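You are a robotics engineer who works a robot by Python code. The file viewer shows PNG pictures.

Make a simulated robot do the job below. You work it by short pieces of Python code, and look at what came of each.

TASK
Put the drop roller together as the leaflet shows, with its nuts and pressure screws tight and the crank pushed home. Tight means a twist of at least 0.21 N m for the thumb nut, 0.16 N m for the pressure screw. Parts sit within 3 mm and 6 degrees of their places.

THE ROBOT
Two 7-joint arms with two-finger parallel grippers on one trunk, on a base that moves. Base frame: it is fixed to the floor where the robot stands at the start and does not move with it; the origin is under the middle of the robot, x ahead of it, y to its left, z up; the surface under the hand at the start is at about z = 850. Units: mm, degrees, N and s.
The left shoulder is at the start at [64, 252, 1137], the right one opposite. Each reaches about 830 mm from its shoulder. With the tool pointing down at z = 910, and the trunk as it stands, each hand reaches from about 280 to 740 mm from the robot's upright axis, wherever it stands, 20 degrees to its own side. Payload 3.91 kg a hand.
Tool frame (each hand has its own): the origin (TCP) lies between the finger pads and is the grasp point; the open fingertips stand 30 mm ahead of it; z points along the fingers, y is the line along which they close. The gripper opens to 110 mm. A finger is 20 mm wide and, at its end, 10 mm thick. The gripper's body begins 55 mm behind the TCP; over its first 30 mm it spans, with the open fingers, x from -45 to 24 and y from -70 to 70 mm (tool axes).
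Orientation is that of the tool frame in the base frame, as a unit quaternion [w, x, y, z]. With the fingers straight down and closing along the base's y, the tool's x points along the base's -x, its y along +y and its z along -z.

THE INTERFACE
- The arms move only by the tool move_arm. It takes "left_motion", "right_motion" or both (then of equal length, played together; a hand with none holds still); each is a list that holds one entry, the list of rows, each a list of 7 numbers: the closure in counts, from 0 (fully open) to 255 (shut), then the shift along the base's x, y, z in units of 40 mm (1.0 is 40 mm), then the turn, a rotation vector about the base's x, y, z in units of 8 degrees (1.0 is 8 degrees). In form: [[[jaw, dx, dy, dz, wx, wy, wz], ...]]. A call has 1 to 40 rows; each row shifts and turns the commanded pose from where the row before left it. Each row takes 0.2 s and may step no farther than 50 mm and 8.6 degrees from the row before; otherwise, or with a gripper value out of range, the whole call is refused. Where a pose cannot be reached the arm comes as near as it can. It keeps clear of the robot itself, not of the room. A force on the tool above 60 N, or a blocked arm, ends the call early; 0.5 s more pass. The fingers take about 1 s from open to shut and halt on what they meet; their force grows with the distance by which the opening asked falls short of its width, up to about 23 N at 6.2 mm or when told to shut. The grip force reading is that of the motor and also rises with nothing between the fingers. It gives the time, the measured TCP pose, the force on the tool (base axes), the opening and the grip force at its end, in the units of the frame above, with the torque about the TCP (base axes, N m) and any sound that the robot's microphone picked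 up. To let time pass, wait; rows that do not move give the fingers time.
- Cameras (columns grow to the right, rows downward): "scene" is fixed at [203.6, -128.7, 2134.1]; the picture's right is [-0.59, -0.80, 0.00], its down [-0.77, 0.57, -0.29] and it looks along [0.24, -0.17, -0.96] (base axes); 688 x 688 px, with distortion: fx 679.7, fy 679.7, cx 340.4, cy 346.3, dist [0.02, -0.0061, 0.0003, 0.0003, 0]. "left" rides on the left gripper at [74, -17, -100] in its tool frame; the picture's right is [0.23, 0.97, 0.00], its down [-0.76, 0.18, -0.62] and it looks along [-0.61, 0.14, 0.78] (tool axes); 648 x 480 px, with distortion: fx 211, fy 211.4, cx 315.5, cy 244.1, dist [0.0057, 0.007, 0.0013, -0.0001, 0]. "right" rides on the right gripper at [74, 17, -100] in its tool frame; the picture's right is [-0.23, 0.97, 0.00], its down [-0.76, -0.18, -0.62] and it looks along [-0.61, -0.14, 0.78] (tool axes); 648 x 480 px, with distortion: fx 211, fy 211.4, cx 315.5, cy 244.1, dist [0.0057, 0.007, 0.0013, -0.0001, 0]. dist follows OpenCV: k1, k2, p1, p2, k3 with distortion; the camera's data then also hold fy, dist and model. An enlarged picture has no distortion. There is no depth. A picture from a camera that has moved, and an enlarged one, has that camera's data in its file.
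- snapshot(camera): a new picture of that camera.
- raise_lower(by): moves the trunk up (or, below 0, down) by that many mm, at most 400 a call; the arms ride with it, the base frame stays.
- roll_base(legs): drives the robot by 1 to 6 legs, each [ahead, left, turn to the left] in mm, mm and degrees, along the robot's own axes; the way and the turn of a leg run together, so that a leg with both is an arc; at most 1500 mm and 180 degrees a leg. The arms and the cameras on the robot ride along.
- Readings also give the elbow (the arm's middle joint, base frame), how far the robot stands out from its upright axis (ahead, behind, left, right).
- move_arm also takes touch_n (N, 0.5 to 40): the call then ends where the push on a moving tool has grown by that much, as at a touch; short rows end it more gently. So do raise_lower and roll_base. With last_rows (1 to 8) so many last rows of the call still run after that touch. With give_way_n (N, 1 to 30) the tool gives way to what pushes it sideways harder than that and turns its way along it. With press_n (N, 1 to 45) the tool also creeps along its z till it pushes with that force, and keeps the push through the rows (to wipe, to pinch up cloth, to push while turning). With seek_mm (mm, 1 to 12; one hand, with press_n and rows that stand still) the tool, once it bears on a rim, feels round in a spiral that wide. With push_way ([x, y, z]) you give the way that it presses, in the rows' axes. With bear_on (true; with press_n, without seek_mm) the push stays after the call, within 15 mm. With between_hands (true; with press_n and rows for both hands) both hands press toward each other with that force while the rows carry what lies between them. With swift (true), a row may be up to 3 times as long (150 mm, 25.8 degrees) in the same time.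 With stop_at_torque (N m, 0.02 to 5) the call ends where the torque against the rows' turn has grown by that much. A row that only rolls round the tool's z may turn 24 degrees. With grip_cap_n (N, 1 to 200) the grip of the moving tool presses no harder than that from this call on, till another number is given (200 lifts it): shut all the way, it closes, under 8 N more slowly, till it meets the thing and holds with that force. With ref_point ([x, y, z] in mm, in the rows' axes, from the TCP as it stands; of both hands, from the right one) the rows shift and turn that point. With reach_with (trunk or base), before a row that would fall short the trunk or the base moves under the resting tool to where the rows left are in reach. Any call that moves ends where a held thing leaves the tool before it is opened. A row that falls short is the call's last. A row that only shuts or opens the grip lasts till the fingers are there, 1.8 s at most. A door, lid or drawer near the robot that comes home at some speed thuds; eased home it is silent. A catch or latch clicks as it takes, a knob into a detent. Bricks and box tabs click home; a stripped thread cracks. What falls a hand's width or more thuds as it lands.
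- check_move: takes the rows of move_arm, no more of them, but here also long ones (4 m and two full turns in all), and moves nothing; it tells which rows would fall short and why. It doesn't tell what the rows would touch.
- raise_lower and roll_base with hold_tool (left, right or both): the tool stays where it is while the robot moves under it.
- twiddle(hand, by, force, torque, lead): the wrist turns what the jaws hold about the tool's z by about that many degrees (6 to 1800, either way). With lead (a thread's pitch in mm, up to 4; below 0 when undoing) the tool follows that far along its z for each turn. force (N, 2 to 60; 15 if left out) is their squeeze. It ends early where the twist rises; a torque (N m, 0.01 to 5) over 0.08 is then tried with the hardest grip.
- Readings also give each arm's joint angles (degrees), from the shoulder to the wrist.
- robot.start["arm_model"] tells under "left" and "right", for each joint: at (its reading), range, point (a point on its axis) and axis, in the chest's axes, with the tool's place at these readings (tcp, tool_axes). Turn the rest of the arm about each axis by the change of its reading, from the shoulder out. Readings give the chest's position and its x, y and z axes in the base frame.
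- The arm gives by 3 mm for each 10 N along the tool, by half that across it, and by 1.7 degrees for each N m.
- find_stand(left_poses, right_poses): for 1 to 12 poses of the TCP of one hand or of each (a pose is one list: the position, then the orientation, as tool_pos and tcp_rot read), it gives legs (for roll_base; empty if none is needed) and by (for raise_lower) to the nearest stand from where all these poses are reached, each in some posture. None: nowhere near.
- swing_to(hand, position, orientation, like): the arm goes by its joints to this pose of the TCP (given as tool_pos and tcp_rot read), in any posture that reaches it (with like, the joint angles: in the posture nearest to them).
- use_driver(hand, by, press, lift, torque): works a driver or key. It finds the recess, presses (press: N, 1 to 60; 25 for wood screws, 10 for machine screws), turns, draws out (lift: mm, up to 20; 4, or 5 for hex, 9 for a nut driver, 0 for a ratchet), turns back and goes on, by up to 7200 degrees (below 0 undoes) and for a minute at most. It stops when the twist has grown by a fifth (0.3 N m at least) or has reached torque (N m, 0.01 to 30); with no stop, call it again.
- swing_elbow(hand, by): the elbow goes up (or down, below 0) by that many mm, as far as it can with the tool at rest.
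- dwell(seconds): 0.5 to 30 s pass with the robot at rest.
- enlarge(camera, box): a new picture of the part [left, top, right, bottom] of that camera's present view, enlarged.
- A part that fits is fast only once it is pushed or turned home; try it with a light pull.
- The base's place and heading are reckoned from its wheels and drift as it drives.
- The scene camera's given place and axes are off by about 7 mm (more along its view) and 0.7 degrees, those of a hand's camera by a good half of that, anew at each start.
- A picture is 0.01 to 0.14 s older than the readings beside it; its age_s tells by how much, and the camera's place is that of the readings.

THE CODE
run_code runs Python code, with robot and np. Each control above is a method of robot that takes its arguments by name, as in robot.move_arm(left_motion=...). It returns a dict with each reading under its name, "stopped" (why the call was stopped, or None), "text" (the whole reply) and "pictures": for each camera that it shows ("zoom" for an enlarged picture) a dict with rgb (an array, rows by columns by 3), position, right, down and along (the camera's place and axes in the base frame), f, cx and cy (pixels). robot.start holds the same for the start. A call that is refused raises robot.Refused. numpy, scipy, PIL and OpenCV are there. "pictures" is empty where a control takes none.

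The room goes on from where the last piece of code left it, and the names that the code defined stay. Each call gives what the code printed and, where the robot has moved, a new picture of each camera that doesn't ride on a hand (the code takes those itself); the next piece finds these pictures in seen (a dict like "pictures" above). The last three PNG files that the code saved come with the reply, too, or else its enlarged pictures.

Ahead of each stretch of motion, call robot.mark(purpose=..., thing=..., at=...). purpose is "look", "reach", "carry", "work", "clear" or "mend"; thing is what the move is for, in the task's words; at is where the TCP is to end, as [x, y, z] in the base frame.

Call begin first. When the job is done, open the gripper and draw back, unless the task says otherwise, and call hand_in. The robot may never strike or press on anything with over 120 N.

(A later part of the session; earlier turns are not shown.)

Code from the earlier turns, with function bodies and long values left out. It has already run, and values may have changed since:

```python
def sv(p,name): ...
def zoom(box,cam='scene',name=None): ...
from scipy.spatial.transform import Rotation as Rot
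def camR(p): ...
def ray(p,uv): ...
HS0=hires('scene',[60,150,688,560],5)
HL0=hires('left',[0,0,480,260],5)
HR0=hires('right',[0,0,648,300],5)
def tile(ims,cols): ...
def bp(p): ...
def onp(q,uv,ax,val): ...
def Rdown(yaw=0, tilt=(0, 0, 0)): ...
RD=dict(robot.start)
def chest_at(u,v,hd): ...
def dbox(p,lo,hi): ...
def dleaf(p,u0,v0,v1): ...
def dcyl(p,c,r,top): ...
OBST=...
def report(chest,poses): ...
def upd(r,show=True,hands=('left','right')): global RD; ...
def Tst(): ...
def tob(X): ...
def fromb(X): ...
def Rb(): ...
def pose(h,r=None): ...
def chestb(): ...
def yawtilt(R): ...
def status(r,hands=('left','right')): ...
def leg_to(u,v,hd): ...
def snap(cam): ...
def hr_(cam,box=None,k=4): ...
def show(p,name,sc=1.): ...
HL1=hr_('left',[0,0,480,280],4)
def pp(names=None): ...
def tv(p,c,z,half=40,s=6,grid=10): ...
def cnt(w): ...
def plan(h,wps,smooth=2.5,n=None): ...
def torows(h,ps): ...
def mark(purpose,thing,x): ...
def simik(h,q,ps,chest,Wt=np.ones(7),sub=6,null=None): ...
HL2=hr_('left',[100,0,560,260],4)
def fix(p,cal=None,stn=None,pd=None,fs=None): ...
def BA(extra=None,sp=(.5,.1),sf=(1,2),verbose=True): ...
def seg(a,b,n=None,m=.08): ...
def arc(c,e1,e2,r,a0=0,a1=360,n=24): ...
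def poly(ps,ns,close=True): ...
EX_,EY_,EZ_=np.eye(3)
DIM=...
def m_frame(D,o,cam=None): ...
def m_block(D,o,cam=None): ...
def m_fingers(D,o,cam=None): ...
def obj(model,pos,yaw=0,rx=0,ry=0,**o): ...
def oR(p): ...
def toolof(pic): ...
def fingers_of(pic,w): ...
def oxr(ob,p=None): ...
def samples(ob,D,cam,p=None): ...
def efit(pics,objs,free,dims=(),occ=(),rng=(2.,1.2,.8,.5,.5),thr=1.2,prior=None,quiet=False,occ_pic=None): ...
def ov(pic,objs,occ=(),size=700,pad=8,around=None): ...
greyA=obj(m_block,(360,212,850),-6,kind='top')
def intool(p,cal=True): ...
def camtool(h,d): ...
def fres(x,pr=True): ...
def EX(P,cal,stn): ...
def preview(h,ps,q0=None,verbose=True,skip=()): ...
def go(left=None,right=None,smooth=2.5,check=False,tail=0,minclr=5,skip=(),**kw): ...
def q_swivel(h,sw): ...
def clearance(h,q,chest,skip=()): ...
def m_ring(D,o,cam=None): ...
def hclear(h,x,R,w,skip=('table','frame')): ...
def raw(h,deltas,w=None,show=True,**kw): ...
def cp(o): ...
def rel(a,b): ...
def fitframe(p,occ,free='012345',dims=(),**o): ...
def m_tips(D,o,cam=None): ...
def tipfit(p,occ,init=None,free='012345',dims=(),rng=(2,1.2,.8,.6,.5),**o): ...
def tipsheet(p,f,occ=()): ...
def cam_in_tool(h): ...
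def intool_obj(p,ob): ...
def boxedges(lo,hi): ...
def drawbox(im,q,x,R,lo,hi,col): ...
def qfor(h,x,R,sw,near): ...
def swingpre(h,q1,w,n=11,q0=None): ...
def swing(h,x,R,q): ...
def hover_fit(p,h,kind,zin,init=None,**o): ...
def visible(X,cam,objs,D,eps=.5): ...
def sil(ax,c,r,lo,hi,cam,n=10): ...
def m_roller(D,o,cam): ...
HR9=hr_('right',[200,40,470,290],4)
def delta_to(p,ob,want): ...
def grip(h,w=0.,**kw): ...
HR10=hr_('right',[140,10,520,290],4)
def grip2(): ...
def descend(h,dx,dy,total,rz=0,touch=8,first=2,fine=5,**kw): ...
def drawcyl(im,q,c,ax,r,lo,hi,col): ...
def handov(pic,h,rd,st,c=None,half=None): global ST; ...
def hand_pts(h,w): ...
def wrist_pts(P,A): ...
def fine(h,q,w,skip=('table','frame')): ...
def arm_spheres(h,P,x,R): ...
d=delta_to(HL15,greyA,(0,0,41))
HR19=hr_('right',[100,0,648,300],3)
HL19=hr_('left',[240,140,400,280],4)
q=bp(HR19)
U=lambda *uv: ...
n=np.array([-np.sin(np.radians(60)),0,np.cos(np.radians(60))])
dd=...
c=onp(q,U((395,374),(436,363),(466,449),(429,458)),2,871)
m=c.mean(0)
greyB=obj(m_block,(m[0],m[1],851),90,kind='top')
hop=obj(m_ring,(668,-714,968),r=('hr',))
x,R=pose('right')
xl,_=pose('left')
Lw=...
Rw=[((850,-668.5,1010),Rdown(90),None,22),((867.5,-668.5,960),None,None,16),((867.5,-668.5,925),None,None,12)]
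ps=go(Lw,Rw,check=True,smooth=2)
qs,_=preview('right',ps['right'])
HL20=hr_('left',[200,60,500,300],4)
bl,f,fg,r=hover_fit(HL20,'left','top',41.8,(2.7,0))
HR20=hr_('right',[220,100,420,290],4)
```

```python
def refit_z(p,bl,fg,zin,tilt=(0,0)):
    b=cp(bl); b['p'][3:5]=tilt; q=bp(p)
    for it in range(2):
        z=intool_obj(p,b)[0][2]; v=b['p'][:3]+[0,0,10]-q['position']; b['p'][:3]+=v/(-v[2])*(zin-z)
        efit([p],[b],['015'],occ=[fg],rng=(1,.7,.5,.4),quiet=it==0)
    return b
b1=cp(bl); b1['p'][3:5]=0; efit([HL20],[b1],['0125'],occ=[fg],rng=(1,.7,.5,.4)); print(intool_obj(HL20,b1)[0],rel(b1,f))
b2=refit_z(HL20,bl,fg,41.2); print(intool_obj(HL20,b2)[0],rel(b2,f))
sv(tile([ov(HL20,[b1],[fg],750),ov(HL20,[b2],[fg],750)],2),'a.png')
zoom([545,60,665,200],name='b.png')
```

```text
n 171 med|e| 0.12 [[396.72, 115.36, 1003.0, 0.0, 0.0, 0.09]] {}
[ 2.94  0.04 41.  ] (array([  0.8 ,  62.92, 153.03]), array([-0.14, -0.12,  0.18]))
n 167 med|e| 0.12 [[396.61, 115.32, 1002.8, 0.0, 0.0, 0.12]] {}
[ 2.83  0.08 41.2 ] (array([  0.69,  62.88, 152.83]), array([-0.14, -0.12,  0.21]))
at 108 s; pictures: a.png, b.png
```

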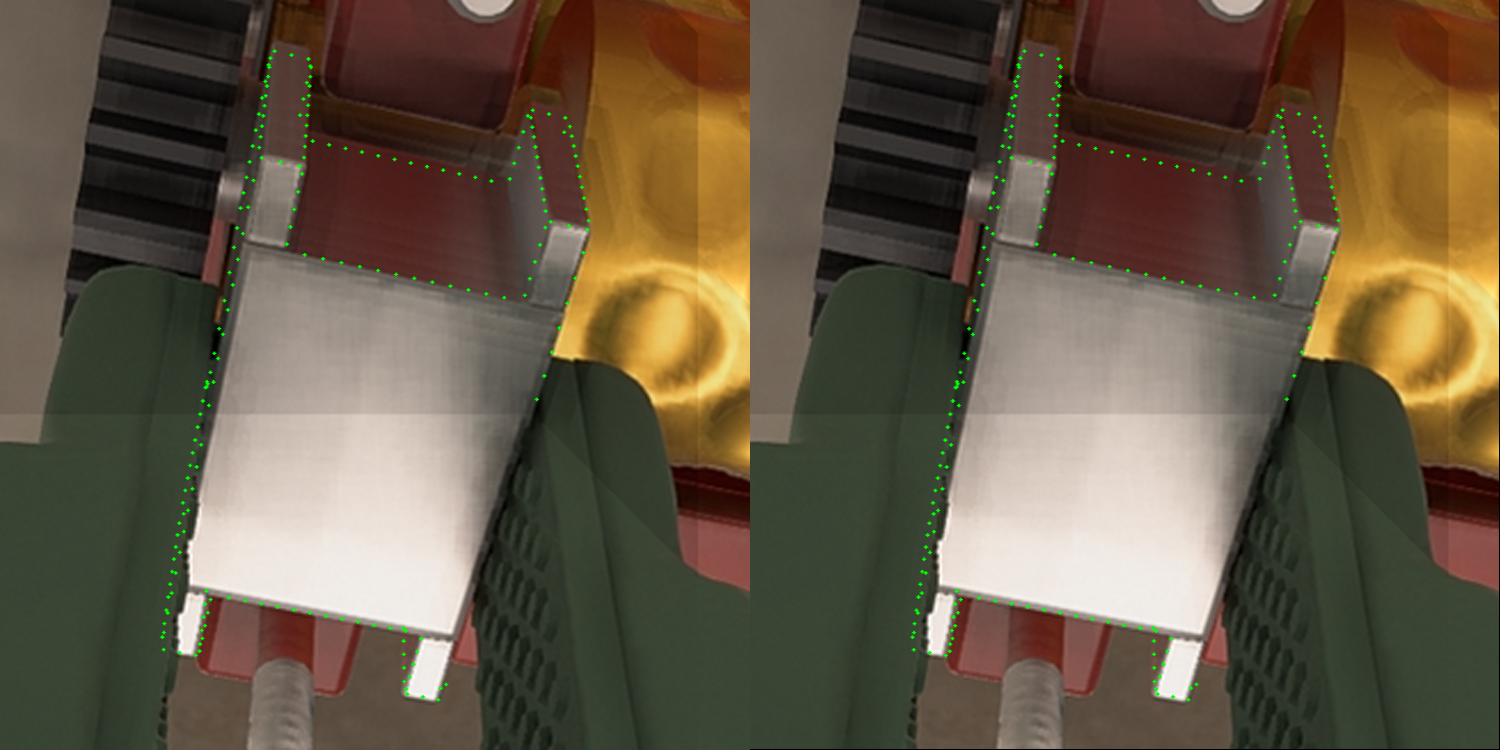

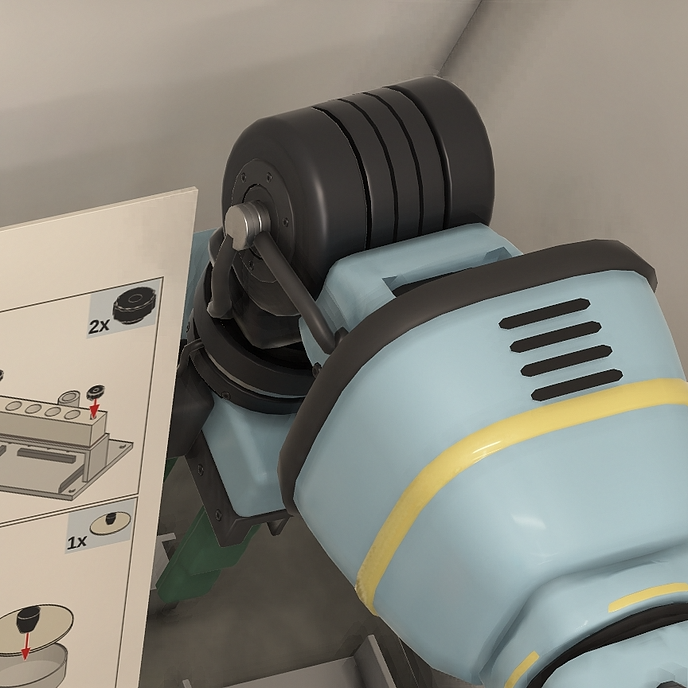

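```python
mark('carry','grey bearing block',pose('left')[0]+[-.75,-.8,-17.5])
r=descend('left',-.75,-.75,17.5,touch=4,first=3,fine=5)
d=delta_to(HR20,greyB,(-4.2,0,41.5)); print(d); x,R=pose('right')
if not r['stopped']:
    mark('clear','grey bearing block',pose('left')[0]); raw('left',[(0,0,.3),(0,0,0),(0,0,0)],w=36)
    mark('reach','grey bearing block',x+d); go(right=[(x+d,None,None,12)],smooth=2,minclr=0)
    HR21=hr_('right',[240,140,400,280],4); efit([HR21],[greyB],['0125'],occ=[fingers_of(HR21,44)],rng=(2,1.2,.8,.6,.4)); print(intool_obj(HR21,greyB)[0])
HL21=hr_('left',[220,110,420,290],4); sv(tile([HL21['rgb'],HR21['rgb']],2),'a.png')
```

```text
t 109.2 stopped: None {"left joints allow a turn about the tool's z of": [210.0, -160.0]}
 l pos [ 392.07  117.26 1028.4 ] yaw -179.99 tilt [ 0. -0.] w 23.9 gf 22.9 F [ 0.41  0.06 -0.9 ] T [-0.02  0.    0.02] 
    q [122.5, 32.2, -84.0, 109.1, -81.9, 97.0, 37.7] sw 92 elb [ 133.  279. 1178.] (78, 'lwallE')
went down 17.6 of 17.5
[ -0.94  -0.43 -31.61]
t 110.2 stopped: None {'left_mean force': [0.23, -0.05, -0.13], 'right_mean force': [0.24, -0.26, -0.29], "left joints allow a turn about the tool's z of": [210.0, -160.0]}
 l pos [ 392.65  117.18 1028.5 ] yaw -179.99 tilt [ 0. -0.] w 35.5 gf 0.1 F [-0.98  0.02 -0.4 ] T [-0.02  0.    0.03] 
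    q [122.5, 32.1, -83.9, 109.0, -81.9, 97.0, 37.6] sw 92 elb [ 133.  279. 1178.] (78, 'lwallE')
 pre r: 5 rows; min clr (12, 'leafJ8') row 2 ; margins [60, 56, 53, 51, 78, 30, 80] err 0.0 ; end q [107, 90, -94, 53, -82, 79, 92] sw -78
t 111.5 stopped: None {"right joints allow a turn about the tool's z of": [80.0, -260.0]}
 r pos [ 864.8  -668.89  893.3 ] yaw 90.12 tilt [0.22 0.13] w 43.5 gf 0.1 F [ 0.11  0.26 -0.6 ] T [ 0.01 -0.02  0.05] 
    q [106.6, 90.6, -93.4, 53.6, -82.0, 79.7, 92.3] sw -78 elb [ 562. -652. 1137.] (12, 'leafJ8')
n 186 med|e| 0.07 [[866.64, -664.06, 852.53, 0.0, 0.0, 89.76]] {}
[-3.82 -0.38 41.25]
at 112 s; pictures: scene, a.png
```

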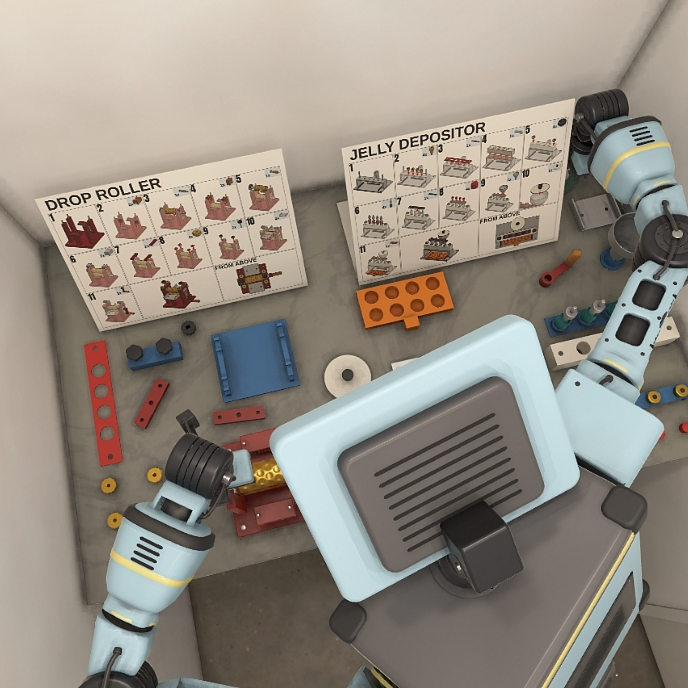

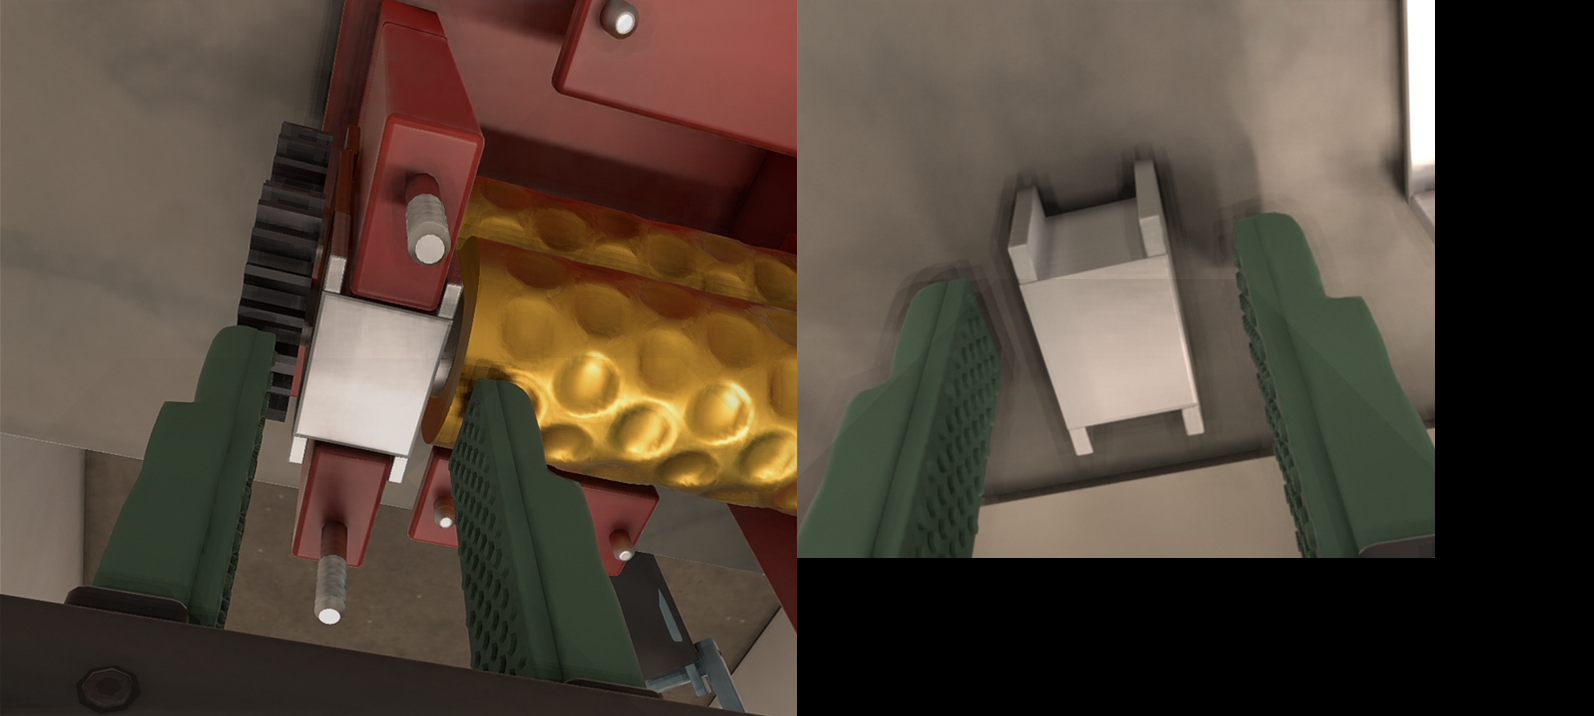

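```python
def m_bar(D,o,cam=None):
    L,w,h=D['bl'],D['bw'],D['bh']; E=[]
    for z in(0,h): E+=poly([(L,w,z),(-L,w,z),(-L,-w,z),(L,-w,z)],[16,8,16,8])
    E+=[arc((s*36,0,h),EX_,EY_,D['br'],n=16) for s in(1,-1)]+[arc((0,0,h),EX_,EY_,D['bc'],n=16)]
    if o.get('holes'): E=E[-3:]
    return E,[([-L,-w,0],[L,w,h])]
bar1=obj(m_bar,(530,89,851),84); bar2=obj(m_bar,(592,246,851),-37.6)
efit([HL1,HL0,HL2,HS0],[bar1,bar2],['015']*2,dims=('bl','bw','bh','br','bc'),rng=(3,2,1.2,.8,.6))
b=cp(bar1); efit([HR9,HR10],[b],['0125'],dims=('bl','bw','bh','br','bc'),rng=(2,1.2,.8,.6,.4))
sv(tile([ov(HL1,[bar1],size=450),ov(HL1,[bar2],size=450),ov(HR9,[b],size=450)],3),'a.png')
y2=bar2['p'][5]; ax=np.array([-np.sin(np.radians(y2)),np.cos(np.radians(y2)),0])
for tl in(8,12,16):
    R2=Rdown(y2+180,-ax*tl); x2=bar2['p'][:3]+[0,0,3]-R2.apply([0,0,30]); print(tl,R2.apply([0,0,-190]),x2)
    xl,_=pose('left'); preview('left',plan('left',[(xl+[0,0,40],None),((500,215,1050),R2),(x2+[0,0,50],R2),(x2,R2)]))
```

```text
n 911 med|e| 0.22 [[529.92, 89.27, 851.0, 0.0, 0.0, 83.68], [591.97, 246.04, 851.0, 0.0, 0.0, -37.16]] {'bl': 47.94, 'bw': 11.98, 'bh': 9.82, 'br': 3.67, 'bc': 4.37}
n 198 med|e| 0.09 [[528.79, 90.22, 848.74, 0.0, 0.0, 83.6]] {'bl': 48.11, 'bw': 11.93, 'bh': 11.88, 'br': 3.73, 'bc': 4.43}
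8 [-21.07  15.97 188.15] [588.64 248.56 883.71]
 pre l: 15 rows; min clr (40, 'frameE') row 14 ; margins [45, 22, 62, 22, 73, 16, 119] err 0.0 ; end q [109, -1, -85, 24, -91, 80, -53] sw 96
12 [-31.48  23.86 185.85] [587.   249.81 883.34]
 pre l: 15 rows; min clr (55, 'frameE') row 14 ; margins [45, 27, 63, 29, 74, 16, 121] err 0.0 ; end q [108, 4, -83, 31, -90, 78, -51] sw 98
16 [-41.74  31.63 182.64] [585.38 251.04 882.84]
 pre l: 15 rows; min clr (69, 'frameE') row 14 ; margins [45, 30, 63, 34, 75, 16, 122] err 0.0 ; end q [107, 7, -82, 36, -89, 76, -50] sw 100
at 112 s; pictures: a.png
```

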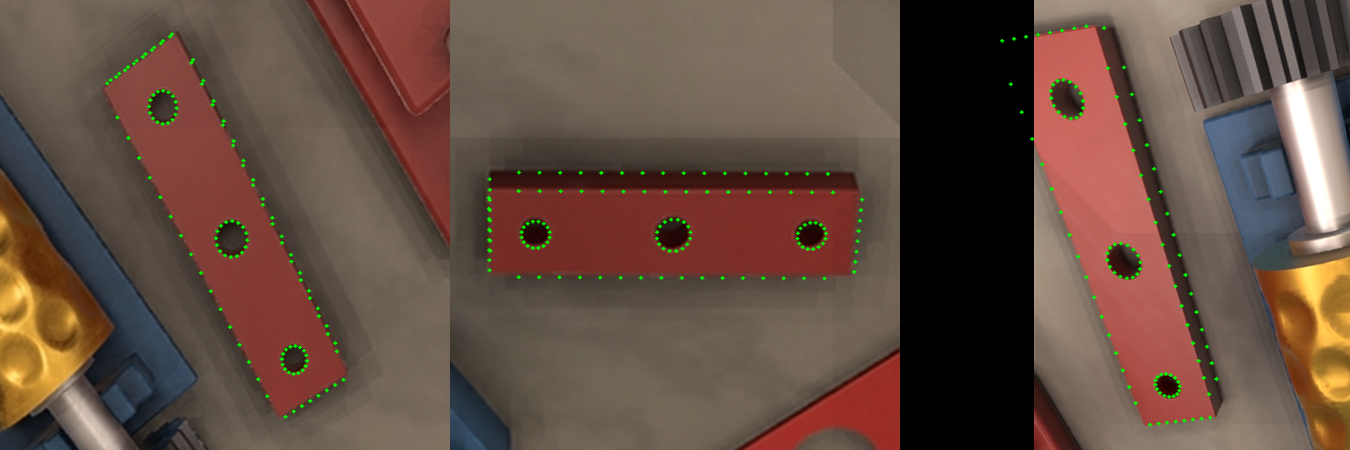

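```python
DIM.update(bl=48.,bw=12.,bh=10.5,br=3.72,bc=4.42)
mark('reach','grey bearing block',pose('right')[0]); grip('right'); assert 20<RD['right_gripper_width']<26
x,R=pose('right'); xl,_=pose('left')
R2=Rdown(y2+180,-ax*10); x2=bar2['p'][:3]+[0,0,4]-R2.apply([0,0,30])
Rw=[(x+[0,0,65],None,None,16),(x+[-16,0,117],None,None,20),((790,-666,1058),None,None,24),((778,-560,1066),Rdown(90)),((740,-300,1062),Rdown(130)),((470,-110,1052),Rdown(180)),((399.5,-75,1052),None,None,30),((399.5,-7.2,1052),None,None,22),((399.5,-7.2,1046),None,None,12)]
Lw=[(xl+[0,0,30],None,36,20),((410,200,1060),None,44),((520,240,1000),R2,44),(x2+[0,0,50],R2,44,25)]
ps=go(Lw,Rw,check=True,smooth=2); qs,_=preview('right',ps['right']); print([fine('right',q,24)[0] for q in qs[:14]])
```

```text
t 112.5 stopped: None {'left_mean force': [0.16, 0.08, -0.07], 'right_mean force': [-0.01, -0.19, -0.13], "right joints allow a turn about the tool's z of": [80.0, -260.0]}
 r pos [ 865.03 -668.91  893.3 ] yaw 90.12 tilt [0.22 0.13] w 23.5 gf 22.8 F [0.79 0.44 0.1 ] T [-0.01 -0.02 -0.01] 
    q [106.6, 90.6, -93.3, 53.6, -82.0, 79.7, 92.3] sw -78 elb [ 562. -651. 1137.] (12, 'leafJ8')
 pre l: 38 rows; min clr (73, 'frameE') row 37 ; margins [45, 26, 63, 30, 75, 15, 123] err 0.0 ; end q [113, 3, -84, 32, -89, 83, -49] sw 96
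 pre r: 38 rows; min clr (12, 'leafJ8') row 0 ; margins [47, 35, 54, 18, 68, 5, 29] err 0.0 ; end q [123, 12, -80, 109, -80, 98, 138] sw -92
every row is in reach
 pre r: 38 rows; min clr (12, 'leafJ8') row 0 ; margins [47, 35, 54, 18, 68, 5, 29] err 0.0 ; end q [123, 12, -80, 109, -80, 98, 138] sw -92
[(7.3, 'leafJ', 'wrist'), (8.7, 'leafJ', 'hand'), (8.4, 'leafJ', 'hand'), (8.3, 'leafJ', 'hand'), (8.2, 'leafJ', 'hand'), (8.2, 'leafJ', 'hand'), (8.1, 'leafJ', 'hand'), (7.8, 'leafJ', 'hand'), (10.7, 'rwall', 'hand'), (11.6, 'rwall', 'hand'), (20.6, 'rwall', 'hand'), (30.1, 'leafJ', 'hand'), (34.2, 'leafJ', 'hand'), (38.7, 'leafJ', 'hand')]
at 113 s; pictures: scene
```

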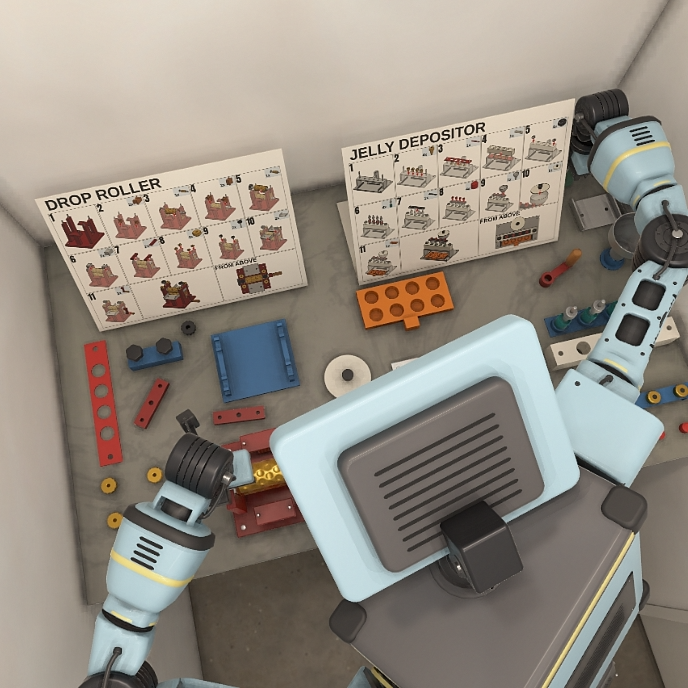

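```python
mark('carry','grey bearing block',Rw[-1][0]); r=go(Lw,Rw,smooth=2)
HR22=hr_('right',[130,60,440,300],4)
def hover_fit(p,h,kind,zin,init=(0,0),**o):
    x,R=toolof(p); fg=fingers_of(p,RD[h+'_gripper_width']); bl=obj(m_block,x+[init[0],init[1],-zin],0,kind=kind)
    efit([p],[bl],['015'],occ=[fg],rng=(3,2,1.2),quiet=True); efit([p],[bl],['0125'],occ=[fg],rng=(1,.7,.5,.4),prior=[2,2,1,1])
    f=tipfit(p,[fg,bl],rng=(3,2,1.2,.8,.6,.5),**o); print('in tool',intool_obj(p,bl)[0],'rel',rel(bl,f))
    b2=refit_z(p,bl,fg,zin); print('fixed z: in tool',intool_obj(p,b2)[0],'rel',rel(b2,f))
    sv(ov(p,[bl,f],[fg],900),'a.png'); sv(tipsheet(p,f,[fg,bl]),'b.png'); return bl,f,fg,rel(bl,f)
bl,f,fg,r=hover_fit(HR22,'right','top',41.25,(-3.8,0))
HL22=hr_('left',[200,60,440,290],4); efit([HL22],[bar2],['0125'],occ=[fingers_of(HL22,44)],rng=(3,2,1.2,.8,.6,.4)); sv(ov(HL22,[bar2],[fingers_of(HL22,44)],600,40),'c.png')
```

```text
pre l: 38 rows; min clr (73, 'frameE') row 37 ; margins [45, 26, 63, 30, 75, 15, 123] err 0.0 ; end q [113, 3, -84, 32, -89, 83, -49] sw 96
 pre r: 38 rows; min clr (12, 'leafJ8') row 0 ; margins [47, 35, 54, 18, 68, 5, 29] err 0.0 ; end q [123, 12, -80, 109, -80, 98, 138] sw -92
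t 120.6 stopped: None {"left joints allow a turn about the tool's z of": [120.0, -220.0], "right joints allow a turn about the tool's z of": [50.0, -310.0]}
 l pos [587.49 249.17 935.6 ] yaw 142.99 tilt [-5.96 -8.05] w 43.6 gf 0.1 F [-0.02  0.32  0.3 ] T [-0.03 -0.01 -0.01] 
    q [113.1, 3.9, -84.0, 33.5, -89.2, 83.6, -48.2] sw 96 elb [ 265.  182. 1123.] (72, 'frameE')
 r pos [ 401.3    -6.77 1047.9 ] yaw 179.79 tilt [-0.13 -0.49] w 23.5 gf 23.0 F [-0.44  1.55 -2.  ] T [ 0.01 -0.05  0.02] 
    q [124.6, 11.8, -81.1, 108.5, -79.3, 97.9, 138.3] sw -90 elb [ 605. -233. 1191.] (119, 'jelly1')
n 141 med|e| 0.10 [[397.17, -6.17, 1005.56, 0.0, 0.0, -0.18]] {}
n 69 med|e| 0.08 [[395.73, 55.64, 852.57, -0.04, -0.17, -0.02]] {}
in tool [-4.16 -0.03 41.46] rel (array([  1.93, -61.91, 152.95]), array([ 0.04,  0.17, -0.16]))
n 141 med|e| 0.09 [[397.3, -6.2, 1005.78, 0.0, 0.0, -0.2]] {}
fixed z: in tool [-4.03  0.   41.25] rel (array([  2.06, -61.94, 153.16]), array([ 0.04,  0.17, -0.18]))
n 120 med|e| 0.13 [[591.02, 245.98, 849.68, 0.0, 0.0, -37.22]] {}
at 121 s; pictures: scene, a.png, b.png, c.png
```

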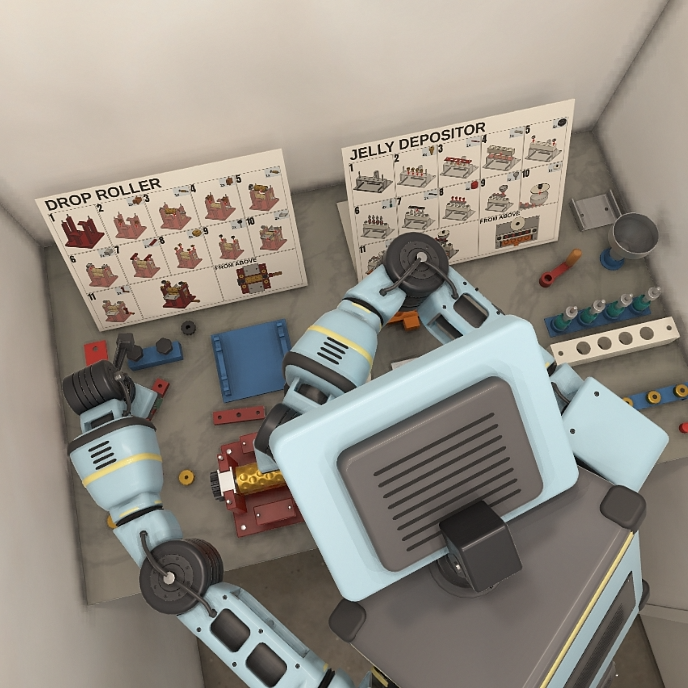

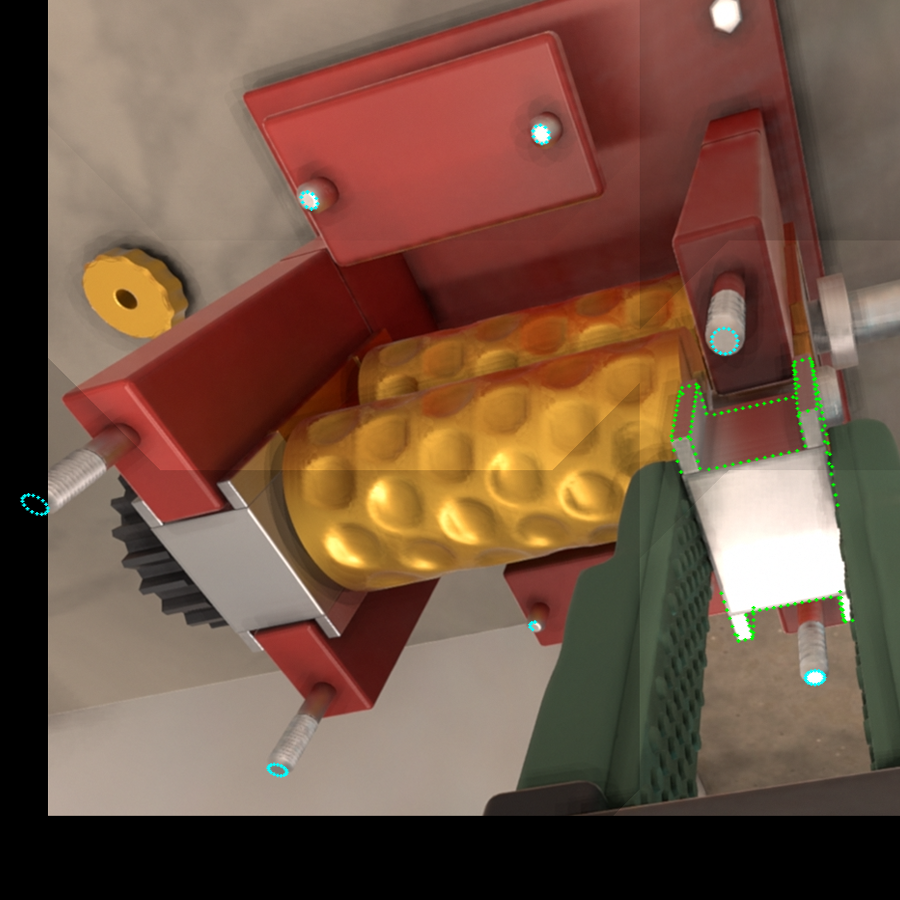

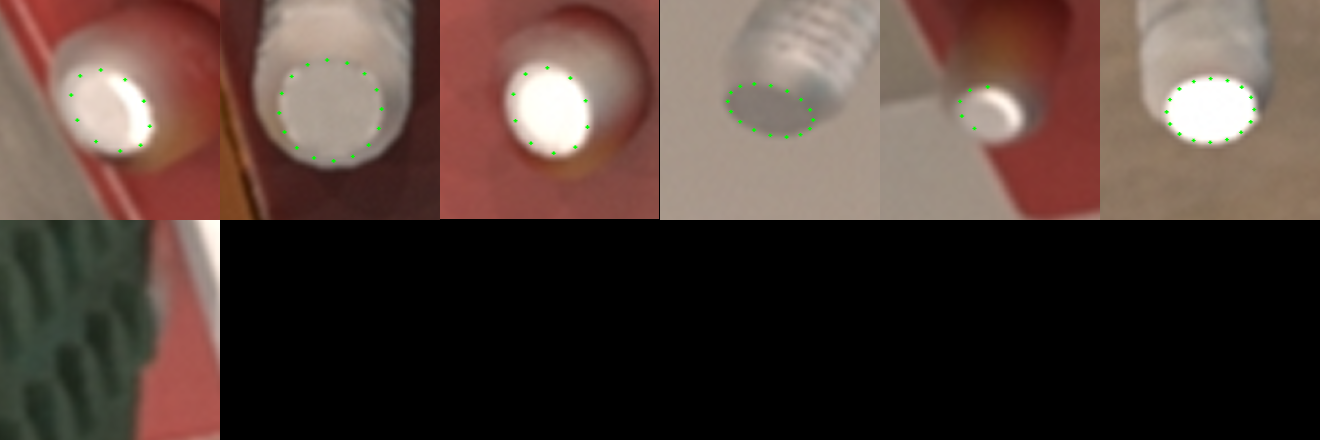

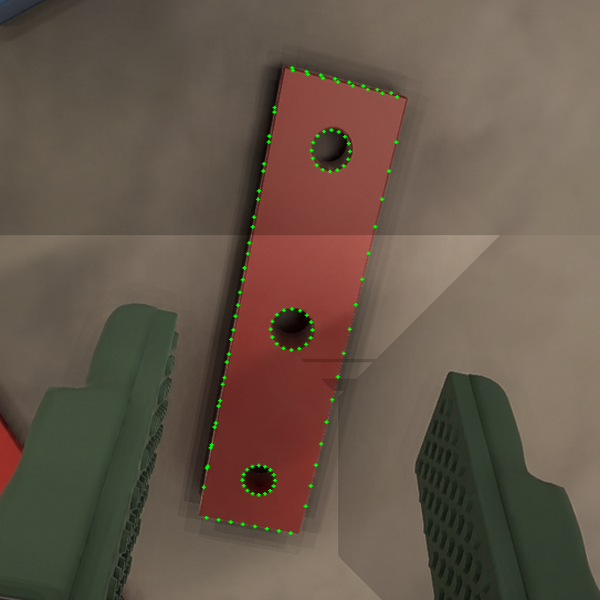

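```python
mark('carry','grey bearing block',pose('right')[0]+[-2,-.15,-19.5])
r=descend('right',-2.0,-.15,19.5,rz=.15,touch=4,first=3,fine=5)
if not r['stopped']:
    mark('clear','grey bearing block',pose('right')[0]); raw('right',[(0,0,.3),(0,0,0),(0,0,0)],w=36)
HR23=hr_('right',[130,120,400,300],4); show(HR23,'a.png')
sv(tile([tv(HR9,(540,90),855,(40,55),7,5),tv(HL1,(540,90),855,(40,55),7,5)],2),'b.png')
```

```text
t 122.5 stopped: None {"right joints allow a turn about the tool's z of": [30.0, -310.0]}
 r pos [ 398.66   -7.45 1027.9 ] yaw 179.79 tilt [-0.13 -0.49] w 23.5 gf 23.4 F [-0.4 -0.6 -2. ] T [-0.01 -0.01  0.  ] 
    q [123.0, 11.8, -82.6, 109.4, -81.3, 96.5, 138.8] sw -90 elb [ 606. -232. 1181.] (105, 'frame9')
went down 20.0 of 19.5
t 123.5 stopped: None {'left_mean force': [-0.29, 0.46, 0.42], 'right_mean force': [-0.68, 0.29, 0.13], "right joints allow a turn about the tool's z of": [30.0, -310.0]}
 r pos [ 399.01   -7.52 1027.9 ] yaw 179.65 tilt [ 0. -0.] w 36.0 gf 0.1 F [ 0.8 -0.1  0.6] T [-0.03 -0.    0.03] 
    q [122.7, 12.0, -82.5, 109.4, -81.2, 96.2, 138.6] sw -91 elb [ 607. -232. 1179.] (104, 'frame9')
at 124 s; pictures: scene, a.png, b.png
```

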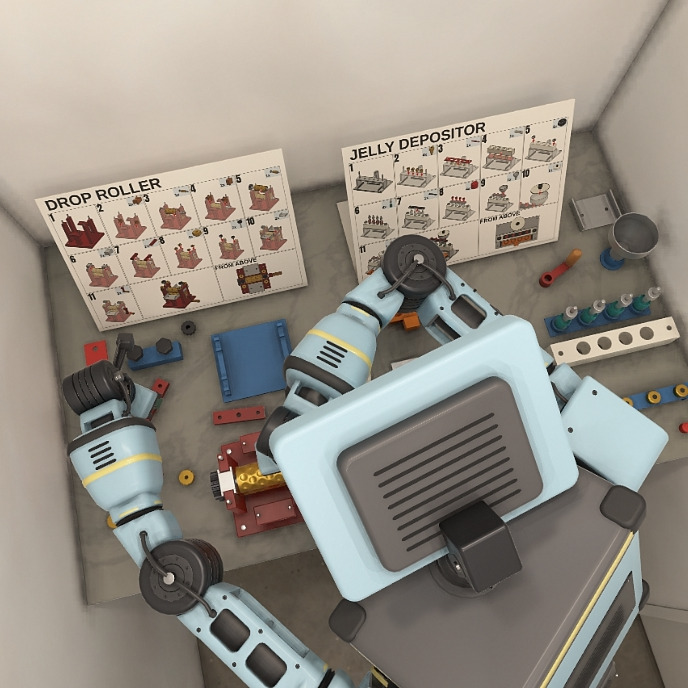

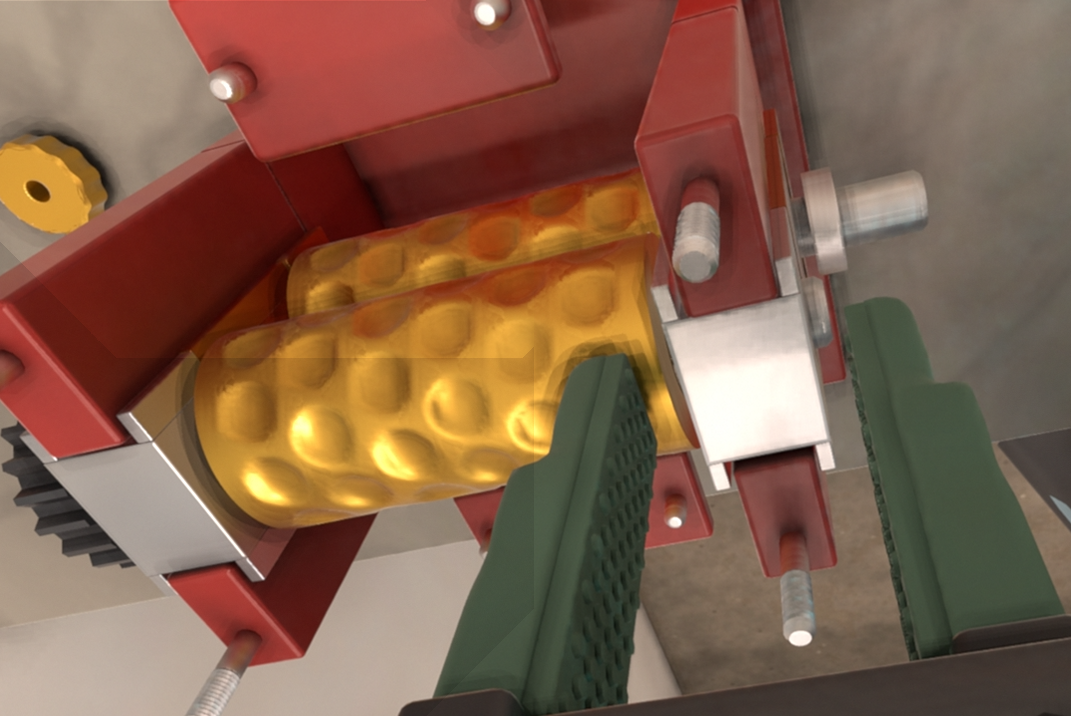

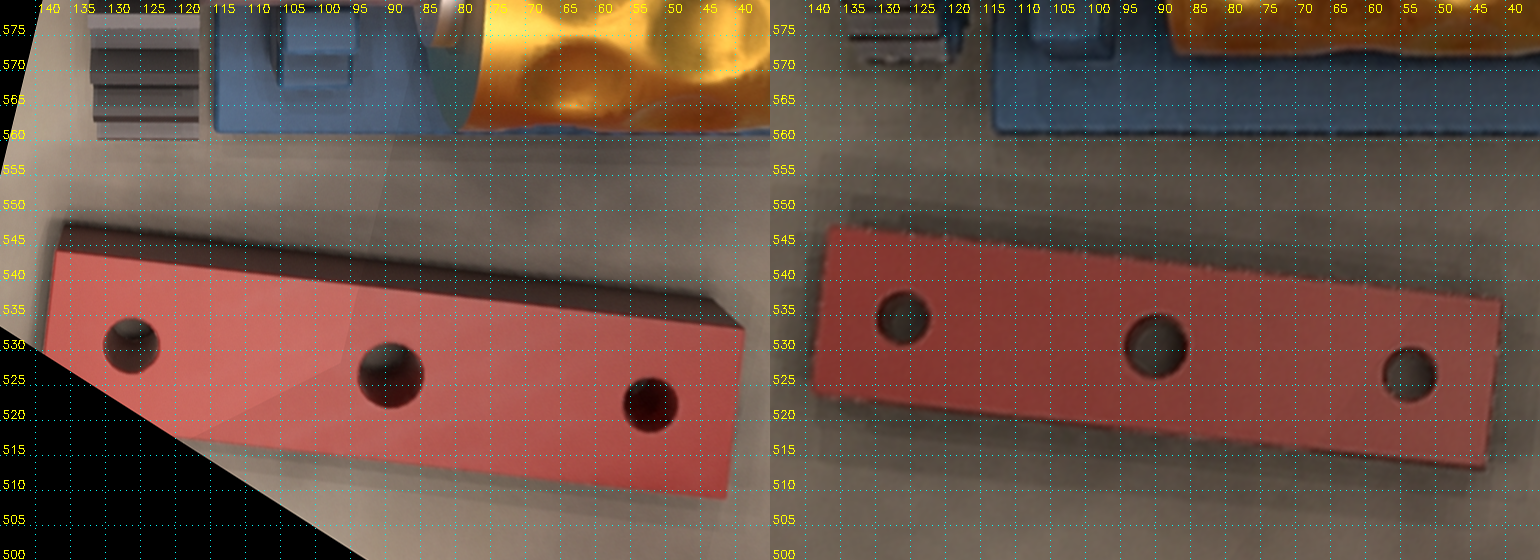

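```python
OBST['shelf']=lambda p:np.minimum(dbox(p,[443,21,850],[474.5,88.5,941.5]),dbox(p,[318,21,850],[349,88.5,941.5]))
OBST['screws']=lambda p:dbox(p,[660,170,850],[700,290,905])
xl,Rl=pose('left'); x,R=pose('right')
it,M=intool_obj(HL22,bar2); Rt=toolof(HL22)[1]; d=Rt.apply(it)+[0,0,4.5]-Rt.apply([0,0,30]); print(d,hclear('left',xl+d,Rl,44))
Lw=[(xl+d*[1,1,.4],None,None,18),(xl+d,None,None,14)]
Rw=[(x+[0,0,36],None,36,20),((470,-90,1075),Rdown(215),33)]
mark('reach','cap bar',xl+d); go(Lw,Rw,smooth=2)
HL24=hr_('left',[240,100,400,290],4); efit([HL24],[bar2],['0125'],occ=[fingers_of(HL24,44)],rng=(3,2,1.2,.8,.6,.4)); it24,M24=intool_obj(HL24,bar2); print(it24,M24)
sv(ov(HL24,[bar2],[fingers_of(HL24,44)],600,40),'a.png')
assert abs(it24[1])<4
grip('left'); assert 20<RD['left_gripper_width']<26
xl,Rl=pose('left'); Rp=Rdown(180,(0,-10,0)); xp=np.array([395.5,116.8,851+170+8])-Rp.apply([it24[0],0,it24[2]]); print(xp)
Lw=[(xl+[0,0,50],None,None,22),((490,200,1072),Rp),(xp+[0,0,8],Rp,None,28),(xp,None,None,12)]
mark('carry','cap bar',xp); go(Lw,smooth=2)
HL25=hr_('left',[200,60,520,300],4); show(HL25,'b.png')
```

```text
[ -1.3    2.28 -50.58] [(39.0, 'screws'), (87.2, 'lwall'), (125.7, 'gears')]
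 pre l: 9 rows; min clr (52, 'frameE') row 7 ; margins [57, 26, 62, 28, 74, 32, 121] err 0.0 ; end q [109, 3, -85, 30, -90, 79, -51] sw 96
 pre r: 9 rows; min clr (102, 'jelly1') row 8 ; margins [45, 35, 65, 24, 83, 11, 33] err 0.0 ; end q [123, 30, -73, 120, -75, 104, 98] sw -97
t 125.8 stopped: None {"left joints allow a turn about the tool's z of": [120.0, -220.0], "right joints allow a turn about the tool's z of": [80.0, -270.0]}
 l pos [585.07 251.3  883.7 ] yaw 142.99 tilt [-5.85 -8.06] w 43.6 gf 0.0 F [ 0.45 -0.03  0.2 ] T [-0.01  0.02  0.01] 
    q [109.4, 3.1, -84.9, 31.1, -90.2, 79.5, -50.2] sw 96 elb [ 267.  178. 1096.] (52, 'frameE')
 r pos [ 470.7   -90.31 1074.9 ] yaw -144.63 tilt [ 0.16 -0.04] w 33.8 gf 0.0 F [-0.37  0.61  0.3 ] T [ 0.01 -0.02  0.  ] 
    q [128.3, 31.0, -78.4, 119.8, -72.7, 99.8, 96.0] sw -91 elb [ 648. -336. 1202.] (105, 'jelly1')
n 117 med|e| 0.11 [[591.8, 246.03, 848.9, 0.0, 0.0, -37.14]] {}
[-0.21  0.7  35.16] [[ 0.98  0.    0.18]
 [ 0.   -1.   -0.  ]
 [ 0.18  0.   -0.98]]
t 126.3 stopped: None {'left_mean force': [-0.61, 0.0, -0.28], 'right_mean force': [0.01, 0.03, -0.01], "left joints allow a turn about the tool's z of": [120.0, -220.0]}
 l pos [586.   251.15 883.  ] yaw 142.99 tilt [-5.96 -8.05] w 23.8 gf 23.1 F [-0.81 -0.13  0.3 ] T [-0.06 -0.05 -0.06] 
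    q [109.3, 3.1, -84.9, 31.0, -90.2, 79.5, -50.3] sw 96 elb [ 267.  178. 1096.] (51, 'frameE')
[ 389.61  116.8  1063.66]
 pre l: 15 rows; min clr (54, 'frameE') row 0 ; margins [44, 27, 62, 29, 74, 21, 122] err 0.0 ; end q [125, 37, -79, 115, -83, 94, 39] sw 94
t 129.7 stopped: None {"left joints allow a turn about the tool's z of": [210.0, -130.0]}
 l pos [ 390.72  117.13 1064.3 ] yaw 179.44 tilt [ -0.33 -10.13] w 23.8 gf 23.6 F [-0.06  0.41 -1.4 ] T [0.02 0.03 0.06] 
    q [125.7, 36.8, -80.3, 114.8, -83.2, 92.5, 38.6] sw 93 elb [ 107.  288. 1188.] (69, 'lwallE')
at 130 s; pictures: scene, a.png, b.png
```

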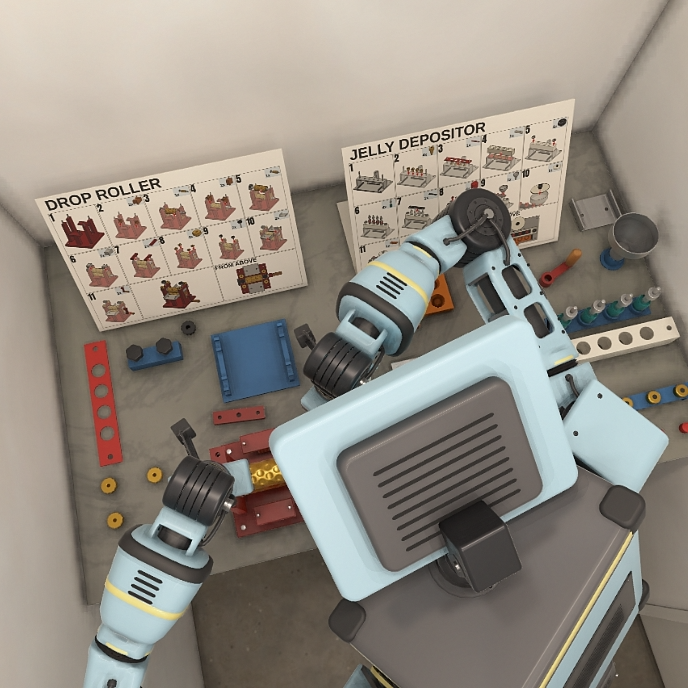

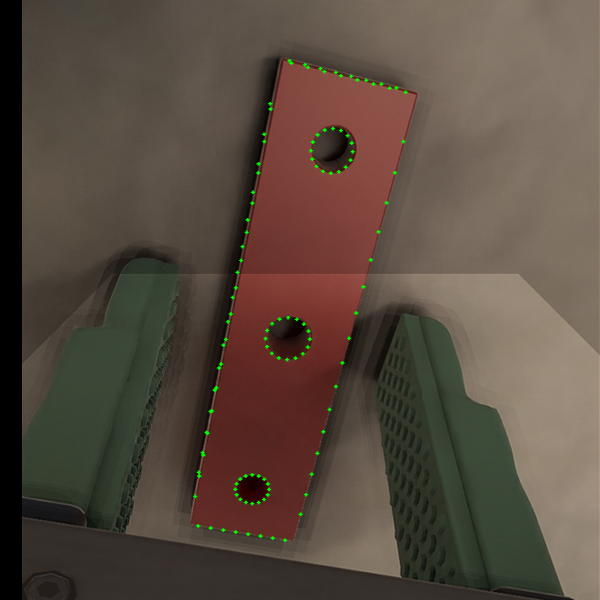

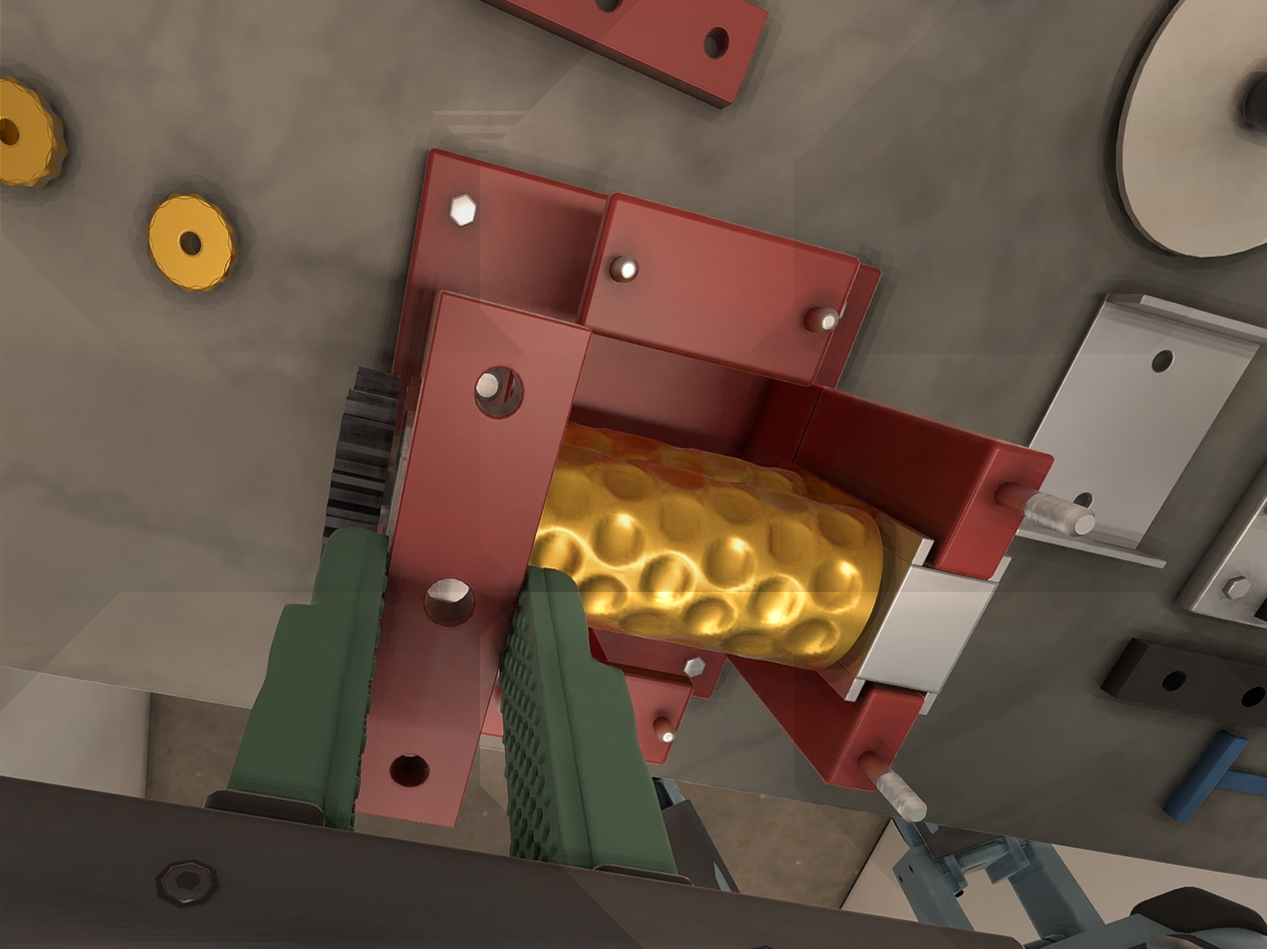

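```python
def place_obj(p,model,it,M,**o):
    """object at a known pose in the tool frame, put into picture p's bench frame"""
    q=bp(p); C=camR(q).T; pos,Ct=cam_in_tool(p['cam']); T=C@Ct.T; X=T@(np.array(it)-pos)+q['position']; Rm=T@M
    z=Rm[:,2]; t=np.cross([0,0,1.],z); n=np.linalg.norm(t); t=t/n*np.arctan2(n,z[2]) if n>1e-9 else t; M2=Rot.from_rotvec(-t).as_matrix()@Rm
    return obj(model,X,np.degrees(np.arctan2(M2[1,0],M2[0,0])),np.degrees(t[0]),np.degrees(t[1]),**o)
def bar_fit(p,h,it,M):
    fg=fingers_of(p,RD[h+'_gripper_width']); b=place_obj(p,m_bar,[it[0],0,it[2]],M); print('predicted',b['p'])
    efit([p],[b],['012345'],occ=[fg],rng=(2,1.2,.8,.5,.4),prior=[1,1,.7,.5,.5,1])
    f=tipfit(p,[fg,b],rng=(3,2,1.2,.8,.6,.5)); r=rel(b,f); print('in tool',intool_obj(p,b)[0],'rel',r)
    sv(ov(p,[b,f],[fg],900),'a.png'); sv(tipsheet(p,f,[fg]),'b.png'); return b,f,fg,r
b,f,fg,r=bar_fit(HL25,'left',it24,M24)
```

```text
predicted [ 395.7   114.96 1029.29   -0.33   -0.25   -0.42]
n 95 med|e| 0.09 [[395.73, 114.76, 1029.66, -0.55, 0.69, -0.57]] {}
n 58 med|e| 0.06 [[394.69, 53.1, 851.16, 0.13, 0.11, -0.14]] {}
in tool [-0.12  0.2  34.81] rel (array([  0.54,  62.06, 178.37]), array([-0.68,  0.57, -0.43]))
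at 130 s; pictures: a.png, b.png
```

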